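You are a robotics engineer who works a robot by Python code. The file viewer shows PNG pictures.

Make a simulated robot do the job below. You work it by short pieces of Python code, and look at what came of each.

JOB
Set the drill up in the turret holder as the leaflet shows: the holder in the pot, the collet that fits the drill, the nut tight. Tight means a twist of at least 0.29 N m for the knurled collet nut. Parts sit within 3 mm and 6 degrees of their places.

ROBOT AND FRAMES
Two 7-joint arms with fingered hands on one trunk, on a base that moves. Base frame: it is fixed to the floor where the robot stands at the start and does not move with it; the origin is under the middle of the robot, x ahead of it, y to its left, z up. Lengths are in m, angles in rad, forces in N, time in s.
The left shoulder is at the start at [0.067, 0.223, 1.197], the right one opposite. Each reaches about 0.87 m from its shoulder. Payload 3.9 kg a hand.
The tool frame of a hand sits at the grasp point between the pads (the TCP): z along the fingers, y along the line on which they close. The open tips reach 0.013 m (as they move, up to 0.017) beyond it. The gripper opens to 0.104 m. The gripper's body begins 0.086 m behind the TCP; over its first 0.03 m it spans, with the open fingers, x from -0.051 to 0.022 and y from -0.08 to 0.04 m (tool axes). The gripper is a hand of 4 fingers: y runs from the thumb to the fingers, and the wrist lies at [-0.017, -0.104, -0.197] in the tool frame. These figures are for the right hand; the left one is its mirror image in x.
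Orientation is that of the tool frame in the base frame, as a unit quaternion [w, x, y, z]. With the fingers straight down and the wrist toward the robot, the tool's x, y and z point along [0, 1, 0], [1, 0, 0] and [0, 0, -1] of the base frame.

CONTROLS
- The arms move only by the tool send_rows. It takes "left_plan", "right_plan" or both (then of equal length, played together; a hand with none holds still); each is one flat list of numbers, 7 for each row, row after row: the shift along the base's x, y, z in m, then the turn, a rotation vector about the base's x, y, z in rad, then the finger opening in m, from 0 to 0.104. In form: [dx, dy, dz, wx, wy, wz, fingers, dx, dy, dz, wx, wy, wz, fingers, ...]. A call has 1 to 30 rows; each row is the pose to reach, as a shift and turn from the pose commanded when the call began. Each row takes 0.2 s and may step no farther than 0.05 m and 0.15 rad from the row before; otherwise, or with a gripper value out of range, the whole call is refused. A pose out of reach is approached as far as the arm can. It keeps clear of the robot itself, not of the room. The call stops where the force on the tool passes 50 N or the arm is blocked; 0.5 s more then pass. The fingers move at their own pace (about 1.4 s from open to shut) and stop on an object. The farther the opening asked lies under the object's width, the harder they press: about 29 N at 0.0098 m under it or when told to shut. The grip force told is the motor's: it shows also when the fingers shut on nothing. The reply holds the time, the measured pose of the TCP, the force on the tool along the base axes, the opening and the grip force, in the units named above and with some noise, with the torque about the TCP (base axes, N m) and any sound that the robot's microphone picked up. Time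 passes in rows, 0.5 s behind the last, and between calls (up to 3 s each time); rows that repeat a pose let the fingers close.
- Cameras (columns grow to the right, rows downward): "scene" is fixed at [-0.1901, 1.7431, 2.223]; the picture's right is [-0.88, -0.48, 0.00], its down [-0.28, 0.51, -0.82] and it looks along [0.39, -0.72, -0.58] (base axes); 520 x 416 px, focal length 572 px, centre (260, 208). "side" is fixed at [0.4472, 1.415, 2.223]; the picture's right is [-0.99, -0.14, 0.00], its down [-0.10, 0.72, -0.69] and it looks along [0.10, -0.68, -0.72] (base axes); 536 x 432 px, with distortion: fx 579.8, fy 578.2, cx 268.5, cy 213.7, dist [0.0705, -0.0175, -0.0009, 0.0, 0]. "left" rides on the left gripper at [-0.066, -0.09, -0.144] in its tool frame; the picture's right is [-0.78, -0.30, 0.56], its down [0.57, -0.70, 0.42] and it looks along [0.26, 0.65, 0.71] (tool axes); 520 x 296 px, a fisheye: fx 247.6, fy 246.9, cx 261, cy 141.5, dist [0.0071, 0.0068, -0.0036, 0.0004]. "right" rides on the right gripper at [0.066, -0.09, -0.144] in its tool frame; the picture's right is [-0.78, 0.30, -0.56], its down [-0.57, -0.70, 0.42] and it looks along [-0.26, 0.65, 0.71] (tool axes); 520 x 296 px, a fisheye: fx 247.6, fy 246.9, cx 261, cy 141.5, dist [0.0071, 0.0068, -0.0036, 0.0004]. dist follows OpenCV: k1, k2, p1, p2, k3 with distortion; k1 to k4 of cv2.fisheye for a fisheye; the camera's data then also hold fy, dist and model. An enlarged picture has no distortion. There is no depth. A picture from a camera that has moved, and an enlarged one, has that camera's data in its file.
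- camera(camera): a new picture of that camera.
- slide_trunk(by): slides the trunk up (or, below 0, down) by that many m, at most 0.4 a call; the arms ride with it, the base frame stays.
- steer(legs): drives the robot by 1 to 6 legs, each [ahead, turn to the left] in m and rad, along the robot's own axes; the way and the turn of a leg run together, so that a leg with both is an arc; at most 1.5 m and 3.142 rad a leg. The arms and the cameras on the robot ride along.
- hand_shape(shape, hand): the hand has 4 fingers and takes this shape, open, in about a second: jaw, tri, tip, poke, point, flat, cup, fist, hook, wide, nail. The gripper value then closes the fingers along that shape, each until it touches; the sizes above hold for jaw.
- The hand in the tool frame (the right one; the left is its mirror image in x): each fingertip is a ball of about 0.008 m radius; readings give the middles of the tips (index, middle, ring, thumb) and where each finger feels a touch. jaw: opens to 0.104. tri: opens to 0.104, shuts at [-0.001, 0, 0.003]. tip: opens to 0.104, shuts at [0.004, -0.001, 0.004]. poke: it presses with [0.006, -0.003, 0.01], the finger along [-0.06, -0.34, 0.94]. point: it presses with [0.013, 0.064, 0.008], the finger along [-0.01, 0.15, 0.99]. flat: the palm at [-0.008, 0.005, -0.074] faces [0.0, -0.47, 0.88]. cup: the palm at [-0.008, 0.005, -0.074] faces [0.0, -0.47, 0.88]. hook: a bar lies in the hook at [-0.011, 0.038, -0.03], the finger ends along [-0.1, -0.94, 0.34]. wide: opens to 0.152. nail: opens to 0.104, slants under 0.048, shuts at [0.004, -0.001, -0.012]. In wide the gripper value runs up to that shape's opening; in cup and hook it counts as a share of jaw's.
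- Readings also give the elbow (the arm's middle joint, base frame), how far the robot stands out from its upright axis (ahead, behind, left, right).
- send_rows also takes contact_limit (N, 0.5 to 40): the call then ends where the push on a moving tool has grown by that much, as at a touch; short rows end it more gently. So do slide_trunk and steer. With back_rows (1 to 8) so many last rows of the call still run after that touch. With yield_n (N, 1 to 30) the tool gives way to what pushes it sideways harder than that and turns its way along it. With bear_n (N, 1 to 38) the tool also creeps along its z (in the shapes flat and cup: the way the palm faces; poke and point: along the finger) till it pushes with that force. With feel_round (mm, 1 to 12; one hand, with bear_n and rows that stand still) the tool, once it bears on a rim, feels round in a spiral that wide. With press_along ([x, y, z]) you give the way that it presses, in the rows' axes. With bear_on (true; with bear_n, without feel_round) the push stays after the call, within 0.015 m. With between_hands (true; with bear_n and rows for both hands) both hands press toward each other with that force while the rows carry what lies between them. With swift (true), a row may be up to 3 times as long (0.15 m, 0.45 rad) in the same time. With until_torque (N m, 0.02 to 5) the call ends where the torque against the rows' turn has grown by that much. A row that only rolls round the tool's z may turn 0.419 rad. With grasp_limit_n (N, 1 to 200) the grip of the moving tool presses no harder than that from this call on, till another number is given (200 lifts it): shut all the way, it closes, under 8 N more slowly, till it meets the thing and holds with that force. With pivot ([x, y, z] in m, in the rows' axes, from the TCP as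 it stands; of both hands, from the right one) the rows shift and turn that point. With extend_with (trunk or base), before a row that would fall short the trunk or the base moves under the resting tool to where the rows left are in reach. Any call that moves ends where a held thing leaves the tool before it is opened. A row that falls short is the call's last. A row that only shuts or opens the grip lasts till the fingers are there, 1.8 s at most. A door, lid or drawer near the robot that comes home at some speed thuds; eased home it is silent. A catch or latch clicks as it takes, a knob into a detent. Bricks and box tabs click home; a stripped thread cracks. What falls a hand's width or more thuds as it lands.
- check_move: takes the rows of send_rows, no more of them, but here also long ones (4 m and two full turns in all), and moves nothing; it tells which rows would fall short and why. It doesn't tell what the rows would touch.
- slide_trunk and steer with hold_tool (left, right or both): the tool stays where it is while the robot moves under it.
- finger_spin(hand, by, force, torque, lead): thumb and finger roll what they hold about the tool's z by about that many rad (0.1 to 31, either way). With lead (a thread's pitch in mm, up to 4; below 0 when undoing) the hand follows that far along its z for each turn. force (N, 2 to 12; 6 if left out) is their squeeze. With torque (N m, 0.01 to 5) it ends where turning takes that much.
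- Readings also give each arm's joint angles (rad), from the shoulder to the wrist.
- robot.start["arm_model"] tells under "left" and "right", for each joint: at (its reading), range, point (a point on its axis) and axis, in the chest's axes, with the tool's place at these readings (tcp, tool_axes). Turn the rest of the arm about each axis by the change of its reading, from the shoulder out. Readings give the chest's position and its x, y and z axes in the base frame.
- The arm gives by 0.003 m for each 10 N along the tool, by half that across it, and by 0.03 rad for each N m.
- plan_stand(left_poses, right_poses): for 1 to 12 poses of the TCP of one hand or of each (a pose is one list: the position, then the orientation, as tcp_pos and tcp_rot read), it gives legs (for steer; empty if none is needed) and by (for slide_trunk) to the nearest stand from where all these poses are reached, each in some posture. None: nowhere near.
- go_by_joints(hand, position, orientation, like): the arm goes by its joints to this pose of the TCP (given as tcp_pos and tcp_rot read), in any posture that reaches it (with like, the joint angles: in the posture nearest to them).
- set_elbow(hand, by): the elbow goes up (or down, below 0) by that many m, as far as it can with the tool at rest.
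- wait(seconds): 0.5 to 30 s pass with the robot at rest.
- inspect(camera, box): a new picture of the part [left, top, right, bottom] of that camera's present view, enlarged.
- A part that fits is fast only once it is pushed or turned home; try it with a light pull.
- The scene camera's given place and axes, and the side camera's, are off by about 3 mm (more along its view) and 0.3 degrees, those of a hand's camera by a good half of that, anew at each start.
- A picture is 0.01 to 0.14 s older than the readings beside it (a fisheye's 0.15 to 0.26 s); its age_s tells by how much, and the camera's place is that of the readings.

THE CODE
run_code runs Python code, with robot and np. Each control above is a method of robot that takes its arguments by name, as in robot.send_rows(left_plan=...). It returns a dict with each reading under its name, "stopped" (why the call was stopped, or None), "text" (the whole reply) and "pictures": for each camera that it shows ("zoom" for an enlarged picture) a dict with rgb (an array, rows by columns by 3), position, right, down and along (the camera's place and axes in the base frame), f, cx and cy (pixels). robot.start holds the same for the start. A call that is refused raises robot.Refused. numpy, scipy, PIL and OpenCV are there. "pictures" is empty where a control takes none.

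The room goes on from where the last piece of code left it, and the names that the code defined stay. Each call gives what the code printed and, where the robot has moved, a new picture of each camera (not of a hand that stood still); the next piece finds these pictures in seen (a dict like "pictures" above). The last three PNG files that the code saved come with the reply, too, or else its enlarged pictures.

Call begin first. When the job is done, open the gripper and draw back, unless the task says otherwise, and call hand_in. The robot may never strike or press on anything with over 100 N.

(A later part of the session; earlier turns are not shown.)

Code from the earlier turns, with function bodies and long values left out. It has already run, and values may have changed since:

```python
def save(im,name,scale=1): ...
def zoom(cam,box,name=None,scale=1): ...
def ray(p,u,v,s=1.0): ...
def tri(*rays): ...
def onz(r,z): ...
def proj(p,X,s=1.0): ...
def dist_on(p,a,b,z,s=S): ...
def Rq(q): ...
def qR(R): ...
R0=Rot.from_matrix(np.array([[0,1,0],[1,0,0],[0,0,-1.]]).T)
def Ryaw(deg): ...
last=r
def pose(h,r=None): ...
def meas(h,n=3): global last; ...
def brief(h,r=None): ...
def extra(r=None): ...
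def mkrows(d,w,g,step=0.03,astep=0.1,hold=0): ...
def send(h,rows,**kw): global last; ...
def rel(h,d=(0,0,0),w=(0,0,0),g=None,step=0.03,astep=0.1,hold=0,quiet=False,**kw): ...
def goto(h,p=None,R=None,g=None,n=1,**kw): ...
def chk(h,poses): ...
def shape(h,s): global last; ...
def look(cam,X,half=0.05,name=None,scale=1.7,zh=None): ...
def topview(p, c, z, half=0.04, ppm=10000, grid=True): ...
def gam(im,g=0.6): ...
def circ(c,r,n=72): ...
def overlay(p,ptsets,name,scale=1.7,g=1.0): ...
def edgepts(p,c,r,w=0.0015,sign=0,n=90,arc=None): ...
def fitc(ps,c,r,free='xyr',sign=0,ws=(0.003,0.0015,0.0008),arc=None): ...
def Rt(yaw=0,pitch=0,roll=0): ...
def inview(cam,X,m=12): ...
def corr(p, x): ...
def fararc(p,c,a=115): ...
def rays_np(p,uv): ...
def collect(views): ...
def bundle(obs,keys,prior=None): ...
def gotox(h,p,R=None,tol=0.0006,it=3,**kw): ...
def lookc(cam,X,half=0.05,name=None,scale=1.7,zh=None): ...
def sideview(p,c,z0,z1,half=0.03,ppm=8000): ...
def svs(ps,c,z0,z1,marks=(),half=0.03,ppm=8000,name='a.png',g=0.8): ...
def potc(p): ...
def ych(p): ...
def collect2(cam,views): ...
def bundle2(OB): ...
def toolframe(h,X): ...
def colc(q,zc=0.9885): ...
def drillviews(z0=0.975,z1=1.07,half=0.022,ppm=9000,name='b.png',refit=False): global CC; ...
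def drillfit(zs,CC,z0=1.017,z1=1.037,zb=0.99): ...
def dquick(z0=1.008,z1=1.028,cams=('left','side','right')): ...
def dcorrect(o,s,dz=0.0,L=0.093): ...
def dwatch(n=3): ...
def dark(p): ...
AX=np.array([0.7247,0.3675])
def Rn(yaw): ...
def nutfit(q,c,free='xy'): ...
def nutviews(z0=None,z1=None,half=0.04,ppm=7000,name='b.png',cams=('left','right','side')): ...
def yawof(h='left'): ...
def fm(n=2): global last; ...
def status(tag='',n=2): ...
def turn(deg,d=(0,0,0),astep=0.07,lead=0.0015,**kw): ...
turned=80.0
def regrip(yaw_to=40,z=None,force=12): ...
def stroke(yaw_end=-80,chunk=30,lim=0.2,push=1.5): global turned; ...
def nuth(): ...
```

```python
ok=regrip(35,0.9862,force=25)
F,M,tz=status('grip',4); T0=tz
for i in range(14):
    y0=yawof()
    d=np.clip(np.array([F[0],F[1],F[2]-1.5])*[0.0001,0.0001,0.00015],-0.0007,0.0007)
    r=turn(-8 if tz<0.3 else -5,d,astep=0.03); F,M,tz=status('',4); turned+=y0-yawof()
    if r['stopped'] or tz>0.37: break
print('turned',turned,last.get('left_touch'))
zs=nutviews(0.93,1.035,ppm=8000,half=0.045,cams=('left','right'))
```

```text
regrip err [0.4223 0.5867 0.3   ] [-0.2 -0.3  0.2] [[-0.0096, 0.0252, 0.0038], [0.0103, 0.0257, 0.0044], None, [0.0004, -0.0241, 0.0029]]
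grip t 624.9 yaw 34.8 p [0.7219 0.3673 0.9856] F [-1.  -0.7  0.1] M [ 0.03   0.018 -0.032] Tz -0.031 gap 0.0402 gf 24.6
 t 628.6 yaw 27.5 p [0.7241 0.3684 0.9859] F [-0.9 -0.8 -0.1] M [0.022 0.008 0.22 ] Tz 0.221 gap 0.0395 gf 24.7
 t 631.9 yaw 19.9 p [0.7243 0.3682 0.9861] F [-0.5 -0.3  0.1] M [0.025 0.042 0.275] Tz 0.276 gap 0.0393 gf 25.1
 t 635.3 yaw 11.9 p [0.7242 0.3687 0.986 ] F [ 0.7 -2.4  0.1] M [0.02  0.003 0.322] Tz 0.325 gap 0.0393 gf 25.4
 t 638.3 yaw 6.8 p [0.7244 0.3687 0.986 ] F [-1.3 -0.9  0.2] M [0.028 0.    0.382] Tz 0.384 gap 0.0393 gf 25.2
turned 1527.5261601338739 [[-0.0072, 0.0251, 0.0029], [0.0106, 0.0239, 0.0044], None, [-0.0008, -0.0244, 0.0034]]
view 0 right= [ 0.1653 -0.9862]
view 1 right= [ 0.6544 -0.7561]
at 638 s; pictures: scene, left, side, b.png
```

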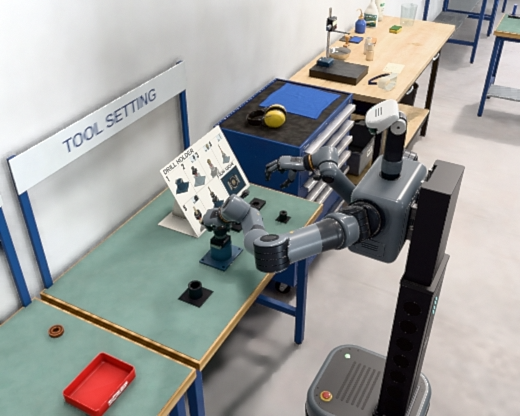

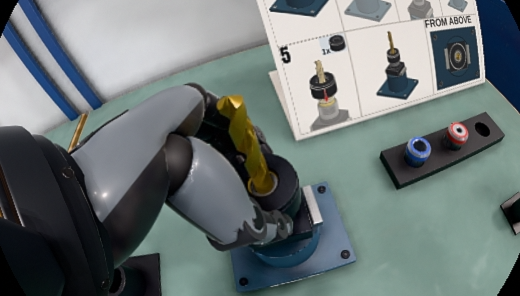

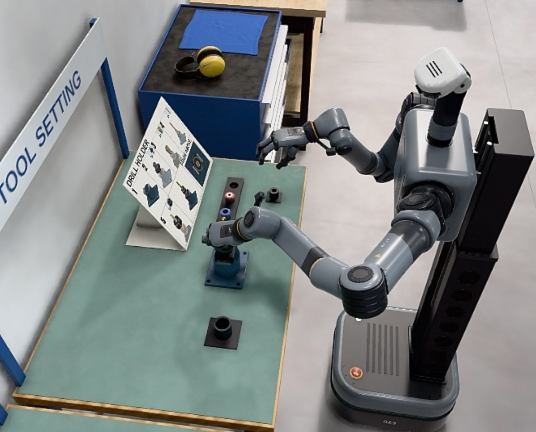

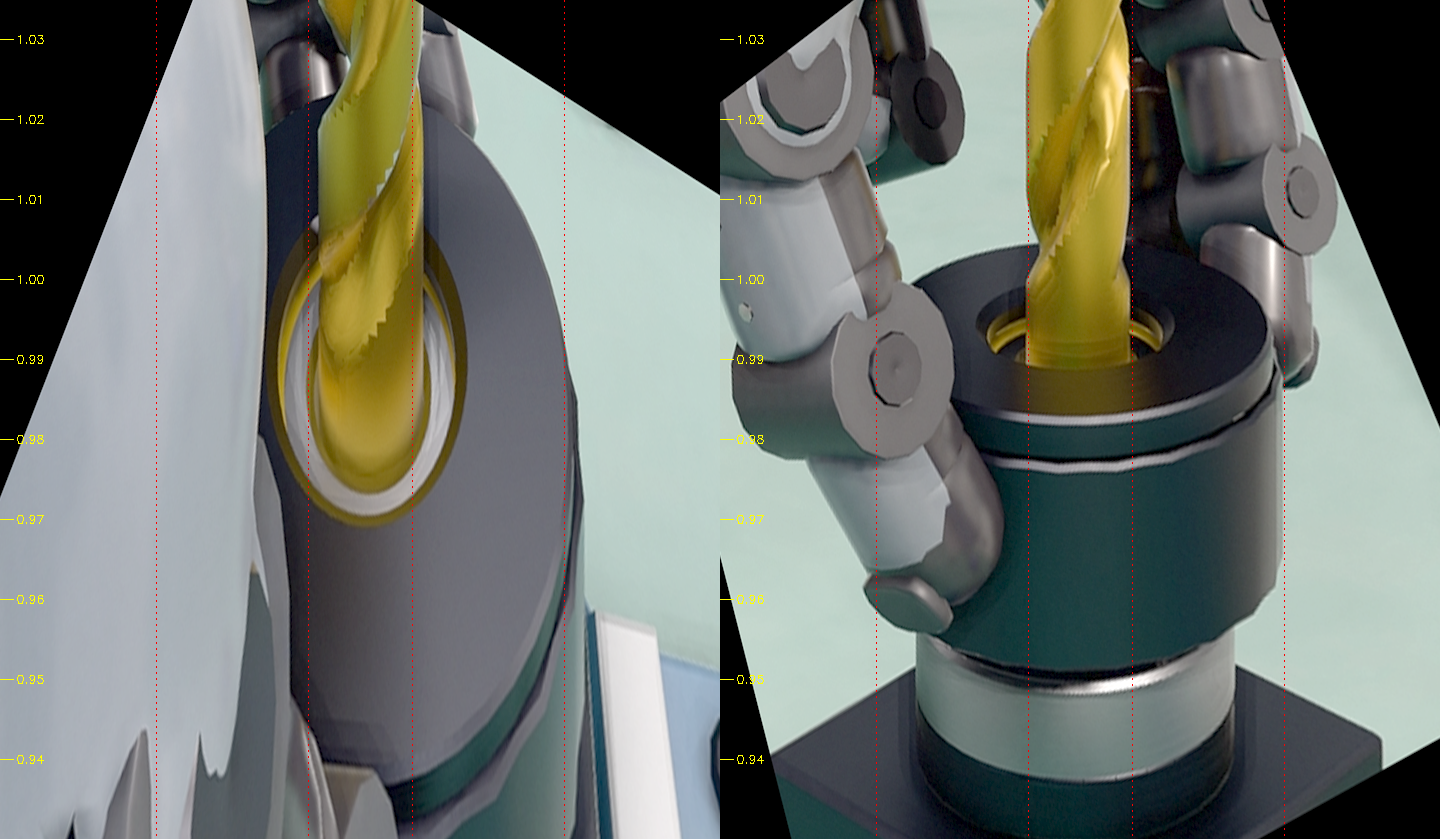

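```python
F,M,tz=status('hold',8)
if tz<0.39:
    y0=yawof(); r=turn(-4,(0,0,0),astep=0.02); F,M,tz=status('final',10); turned+=y0-yawof()
print(turned,last.get('left_touch'))
```

```text
hold t 642.4 yaw 6.8 p [0.7245 0.3684 0.9861] F [-0.9 -1.1 -0. ] M [0.04  0.019 0.374] Tz 0.376 gap 0.0393 gf 24.3
final t 648.5 yaw 2.8 p [0.7243 0.3688 0.9859] F [ 0.9 -2.4 -0. ] M [ 0.008 -0.019  0.361] Tz 0.363 gap 0.0395 gf 25.2
1531.5002907563705 [[-0.006, 0.0258, 0.0032], [0.01, 0.0254, 0.0044], None, [-0.0009, -0.0244, 0.0029]]
at 648 s; pictures: scene, left, side
```

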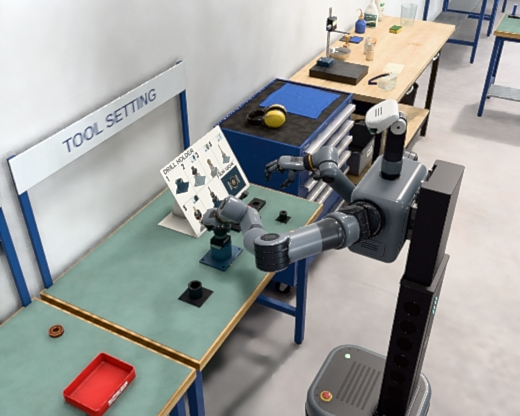

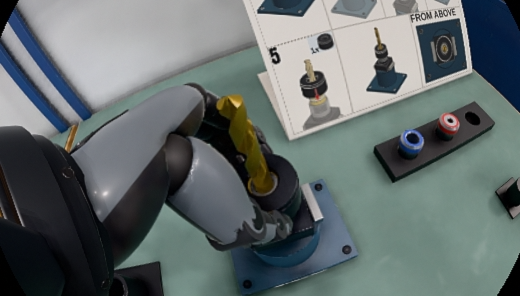

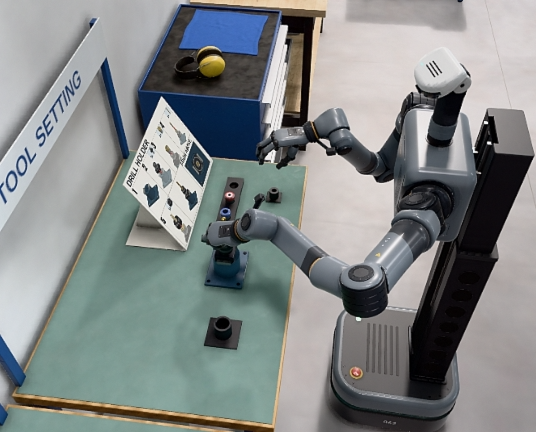

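```python
rel('left',g=0.02,hold=2,grasp_limit_n=30,quiet=True); extra()
for i in range(4):
    y0=yawof(); d=np.clip(np.array([F[0],F[1],F[2]-1.0])*[0.0001,0.0001,0.00015],-0.0005,0.0005)
    r=turn(-4,d,astep=0.02); extra(r); print('at end',r['left_moment']); F,M,tz=status('',8); turned+=y0-yawof()
    if r['stopped'] or tz>0.41 or tz<0.32: break
print(turned,last.get('left_touch'))
```

```text
> left joints allow a turn about the tool's z of: [0.349, -2.094]
  > left joints allow a turn about the tool's z of: [0.349, -2.269]
at end [0.01, -0.03, 0.43]
 t 654.2 yaw -1.0 p [0.7247 0.3684 0.9859] F [-1.5 -0.6 -0.1] M [0.035 0.019 0.43 ] Tz 0.432 gap 0.0388 gf 29.0
1535.3467081149502 [[-0.0083, 0.0252, 0.0032], [0.0104, 0.0242, 0.0038], None, [-0.0001, -0.0252, 0.0032]]
at 654 s; pictures: scene, left, side
```

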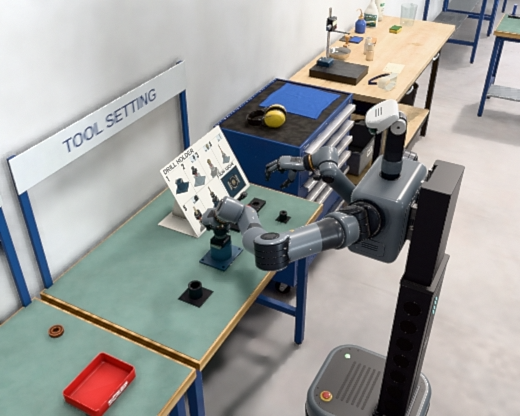

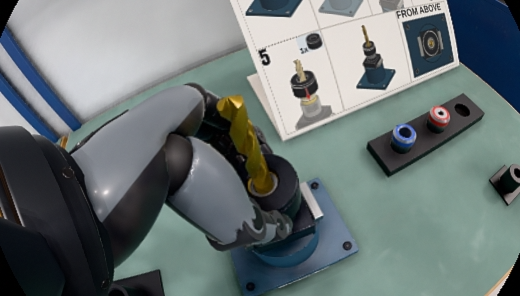

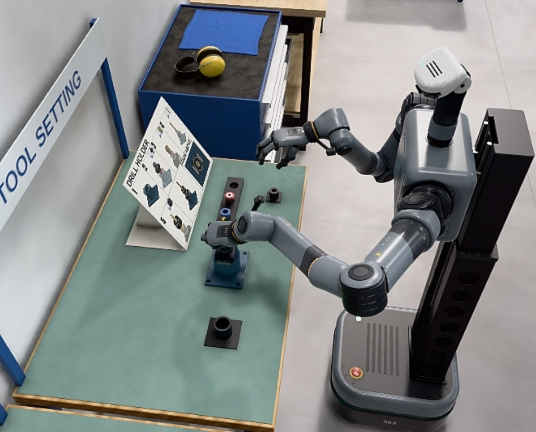

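```python
rel('left',g=0.075,hold=2)
r=rel('left',(0,0,0.13),step=0.006,contact_limit=3)
if not r['stopped']:
    goto('left',(0.66,0.44,1.13),Rt(0,0,-10),step=0.02,hold=2)
meas('left',1)
C1=np.array([*AX,0.98])
z=lookc('left',np.array([*AX,0.95]),0.06,zh=0.06); z2=lookc('right',C1,0.06,zh=0.11); z3=lookc('side',C1,0.07,zh=0.15)
save(gam(z['rgb'],0.6),'a.png',1.7)
svs([z2,z3],AX,0.89,1.085,marks=(0.0065,),half=0.06,ppm=4800,name='b.png',g=0.65)
ims=[gam(topview(q,AX,0.94,0.055,6000),0.55) for q in (z,z2)]
save(np.hstack(ims),'c.png')
```

```text
left t 656.0 p [0.7242 0.3682 0.986 ] rot [-23.    0.5  -1.8] F [-0.8, 0.0, -0.4] M [0.03, 0.03, 0.02] gap 0.0753 gf 0.1 stop None
  > left joints allow a turn about the tool's z of: [0.349, -2.269]
left t 661.8 p [0.7231 0.3661 1.1154] rot [-22.9   0.4  -1.6] F [0.1, -0.8, -0.6] M [-0.01, 0.02, 0.0] gap 0.0747 gf 0.0 stop None
  > left joints allow a turn about the tool's z of: [3.491, -2.618]
left t 663.9 p [0.6597 0.4401 1.1309] rot [-10.1  -0.2  -0.2] F [0.4, 0.3, 0.2] M [0.0, 0.0, 0.0] gap 0.0747 gf 0.1 stop None
  > left joints allow a turn about the tool's z of: [3.665, -2.618]
view 0 right= [ 0.6544 -0.7561]
view 1 right= [-0.9667 -0.2558]
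at 664 s; pictures: scene, left, side, a.png, b.png, c.png
```

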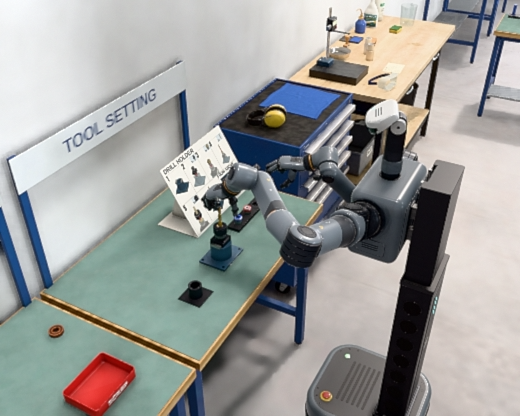

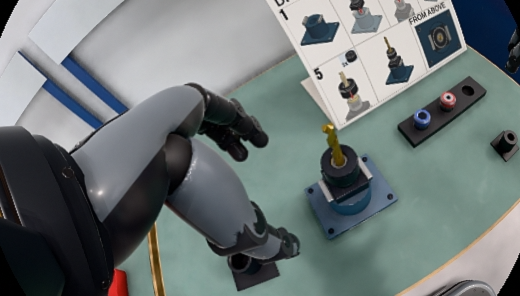

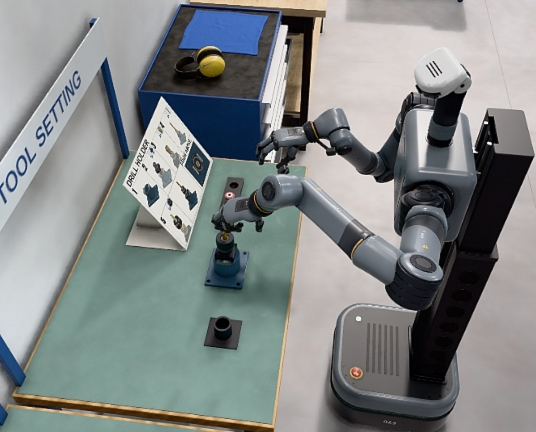

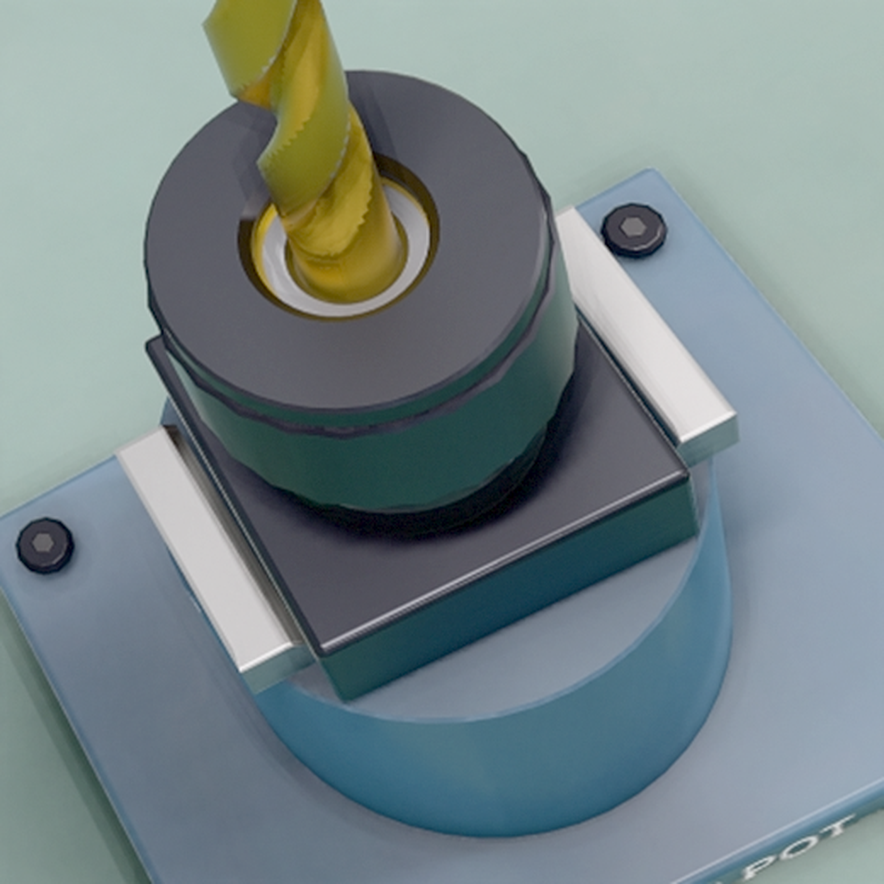

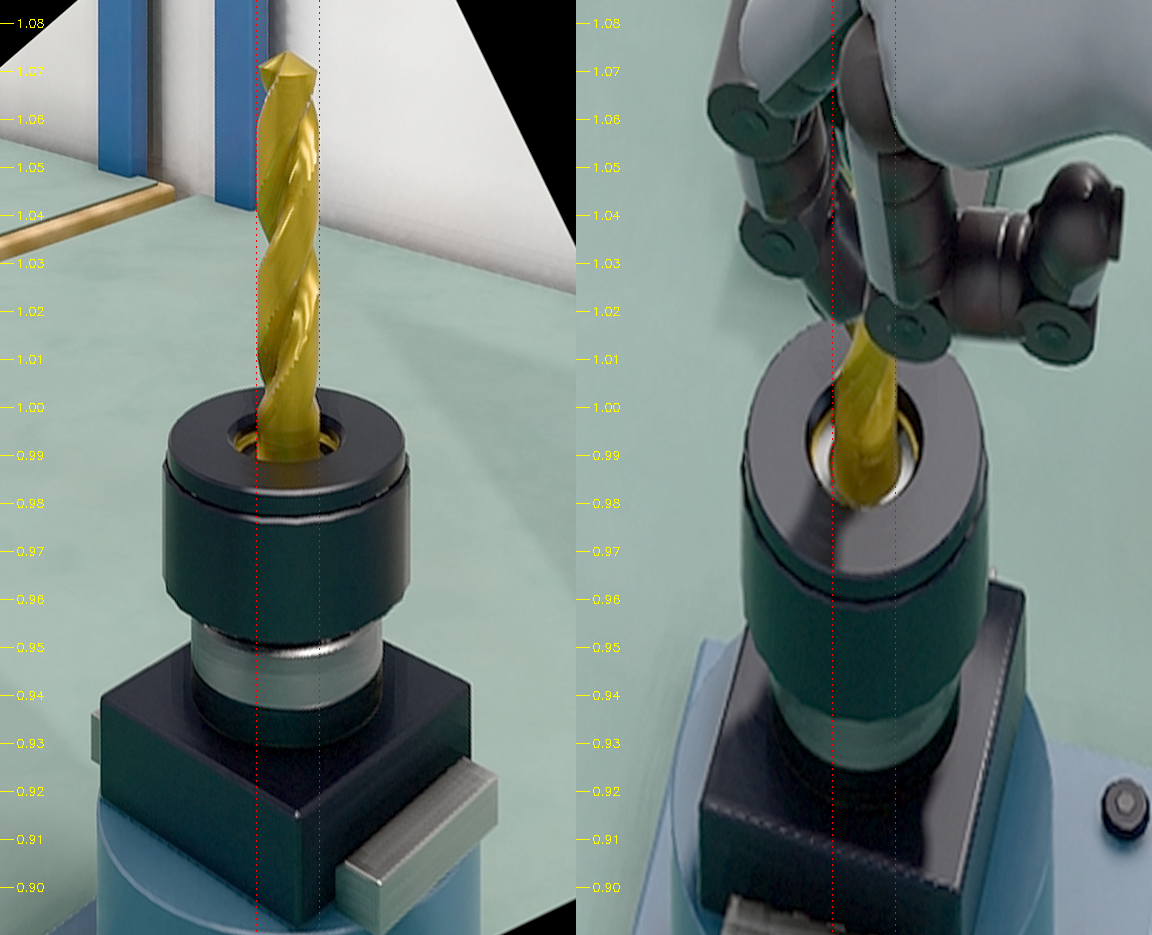

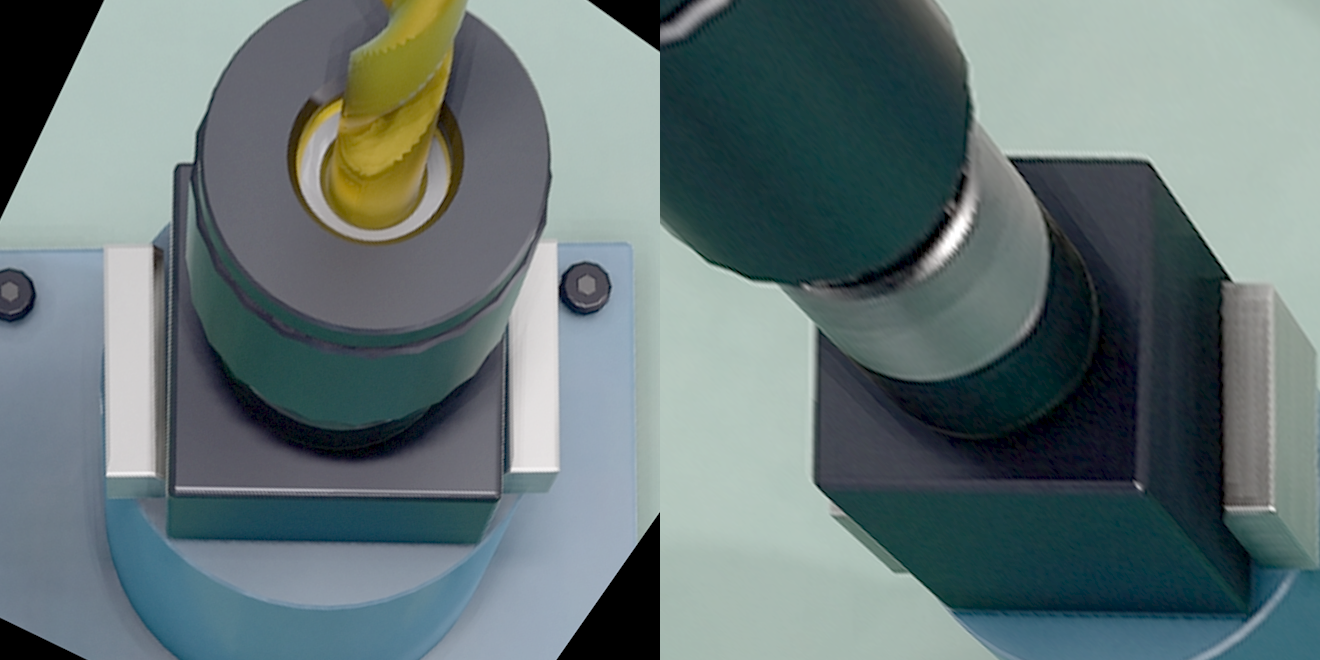

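```python
goto('left',(0.56,0.60,1.15),R0,g=0.104,step=0.025,hold=1)
goto('right',(0.57,0.04,1.14),R0,g=0.104,step=0.025,hold=1)
robot.wait(seconds=2)
zoom('side',[165,150,305,360],'a.png',1.7)
zoom('scene',[160,180,305,315],'b.png',1.7)
```

```text
left t 667.1 p [0.5611 0.6014 1.1483] rot [0.  0.  0.2] F [0.0, 0.8, -0.1] M [0.02, -0.01, 0.0] gap 0.1002 gf 0.1 stop None
  > left joints allow a turn about the tool's z of: [2.443, -2.618]
right t 668.8 p [0.5978 0.0771 1.1062] rot [  2.  -14.1   7.1] F [-0.5, 0.0, -0.1] M [-0.02, 0.01, -0.02] gap 0.0935 gf 0.1 stop None
  > right hand out of reach, approached as far as the arm can: row 4 (row 4: the arm would meet the robot's body; short by 0.015 m and 0.087 rad)
  > right joints allow a turn about the tool's z of: [0.175, 0.0]
at 672 s; pictures: scene, right, left, side, a.png, b.png
```

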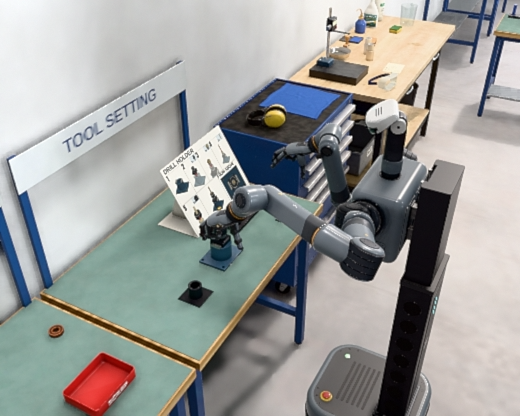

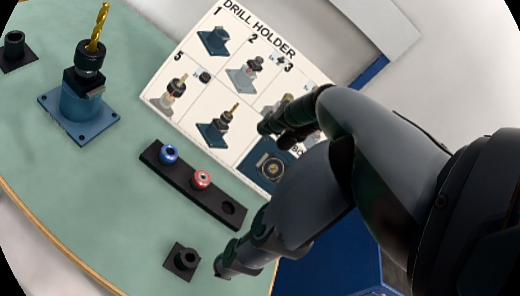

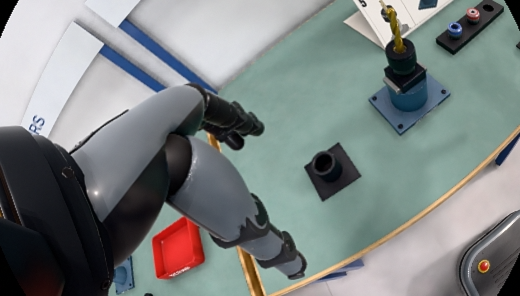

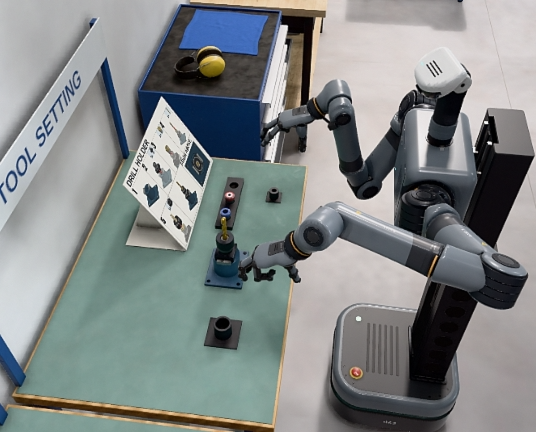

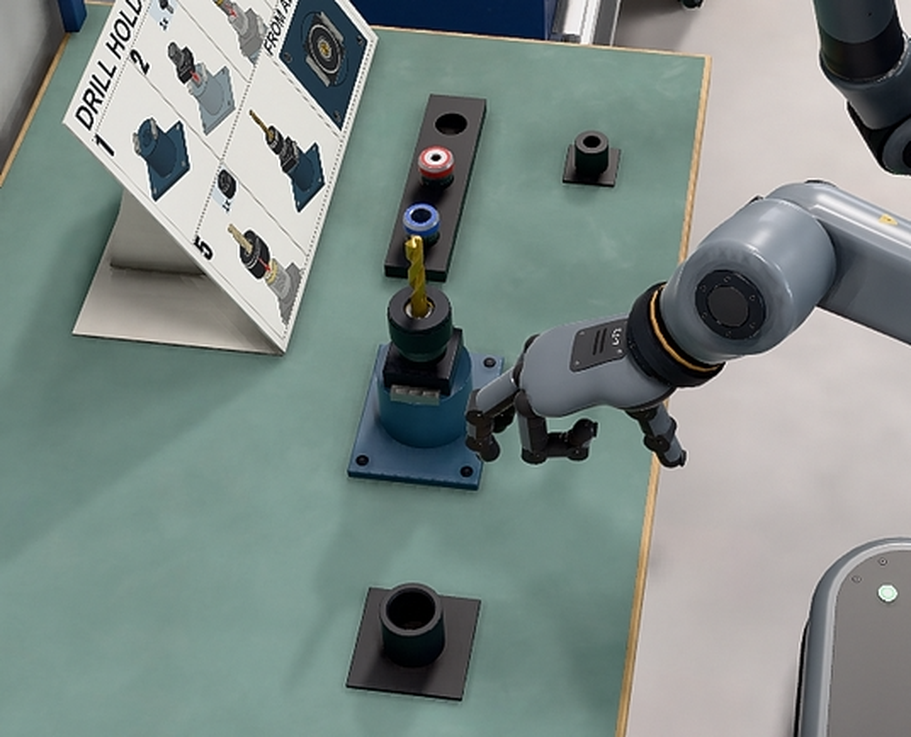

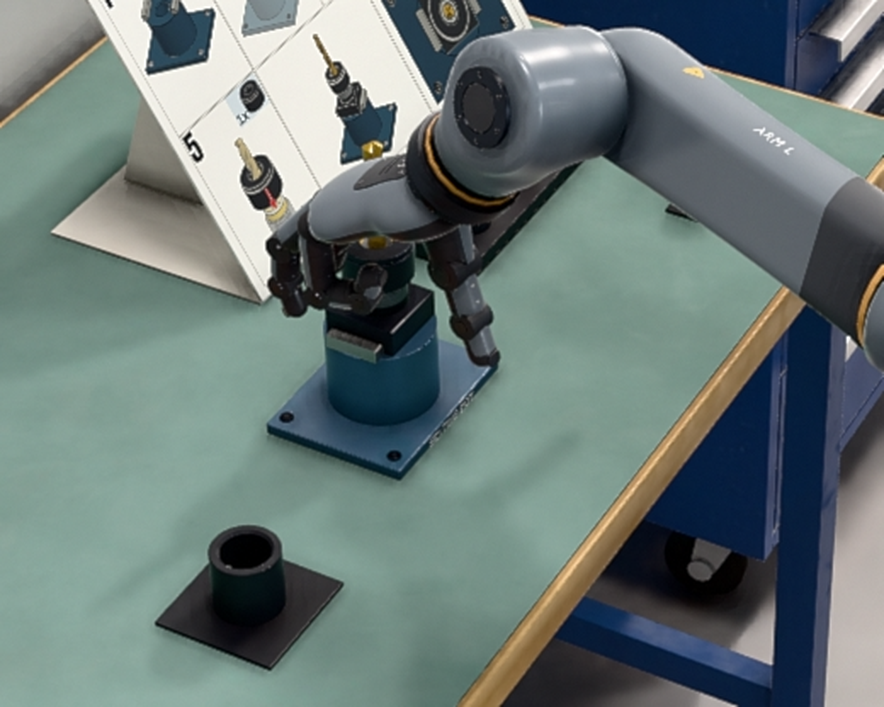

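Request:
hand_in()

```text
Handed in.
```

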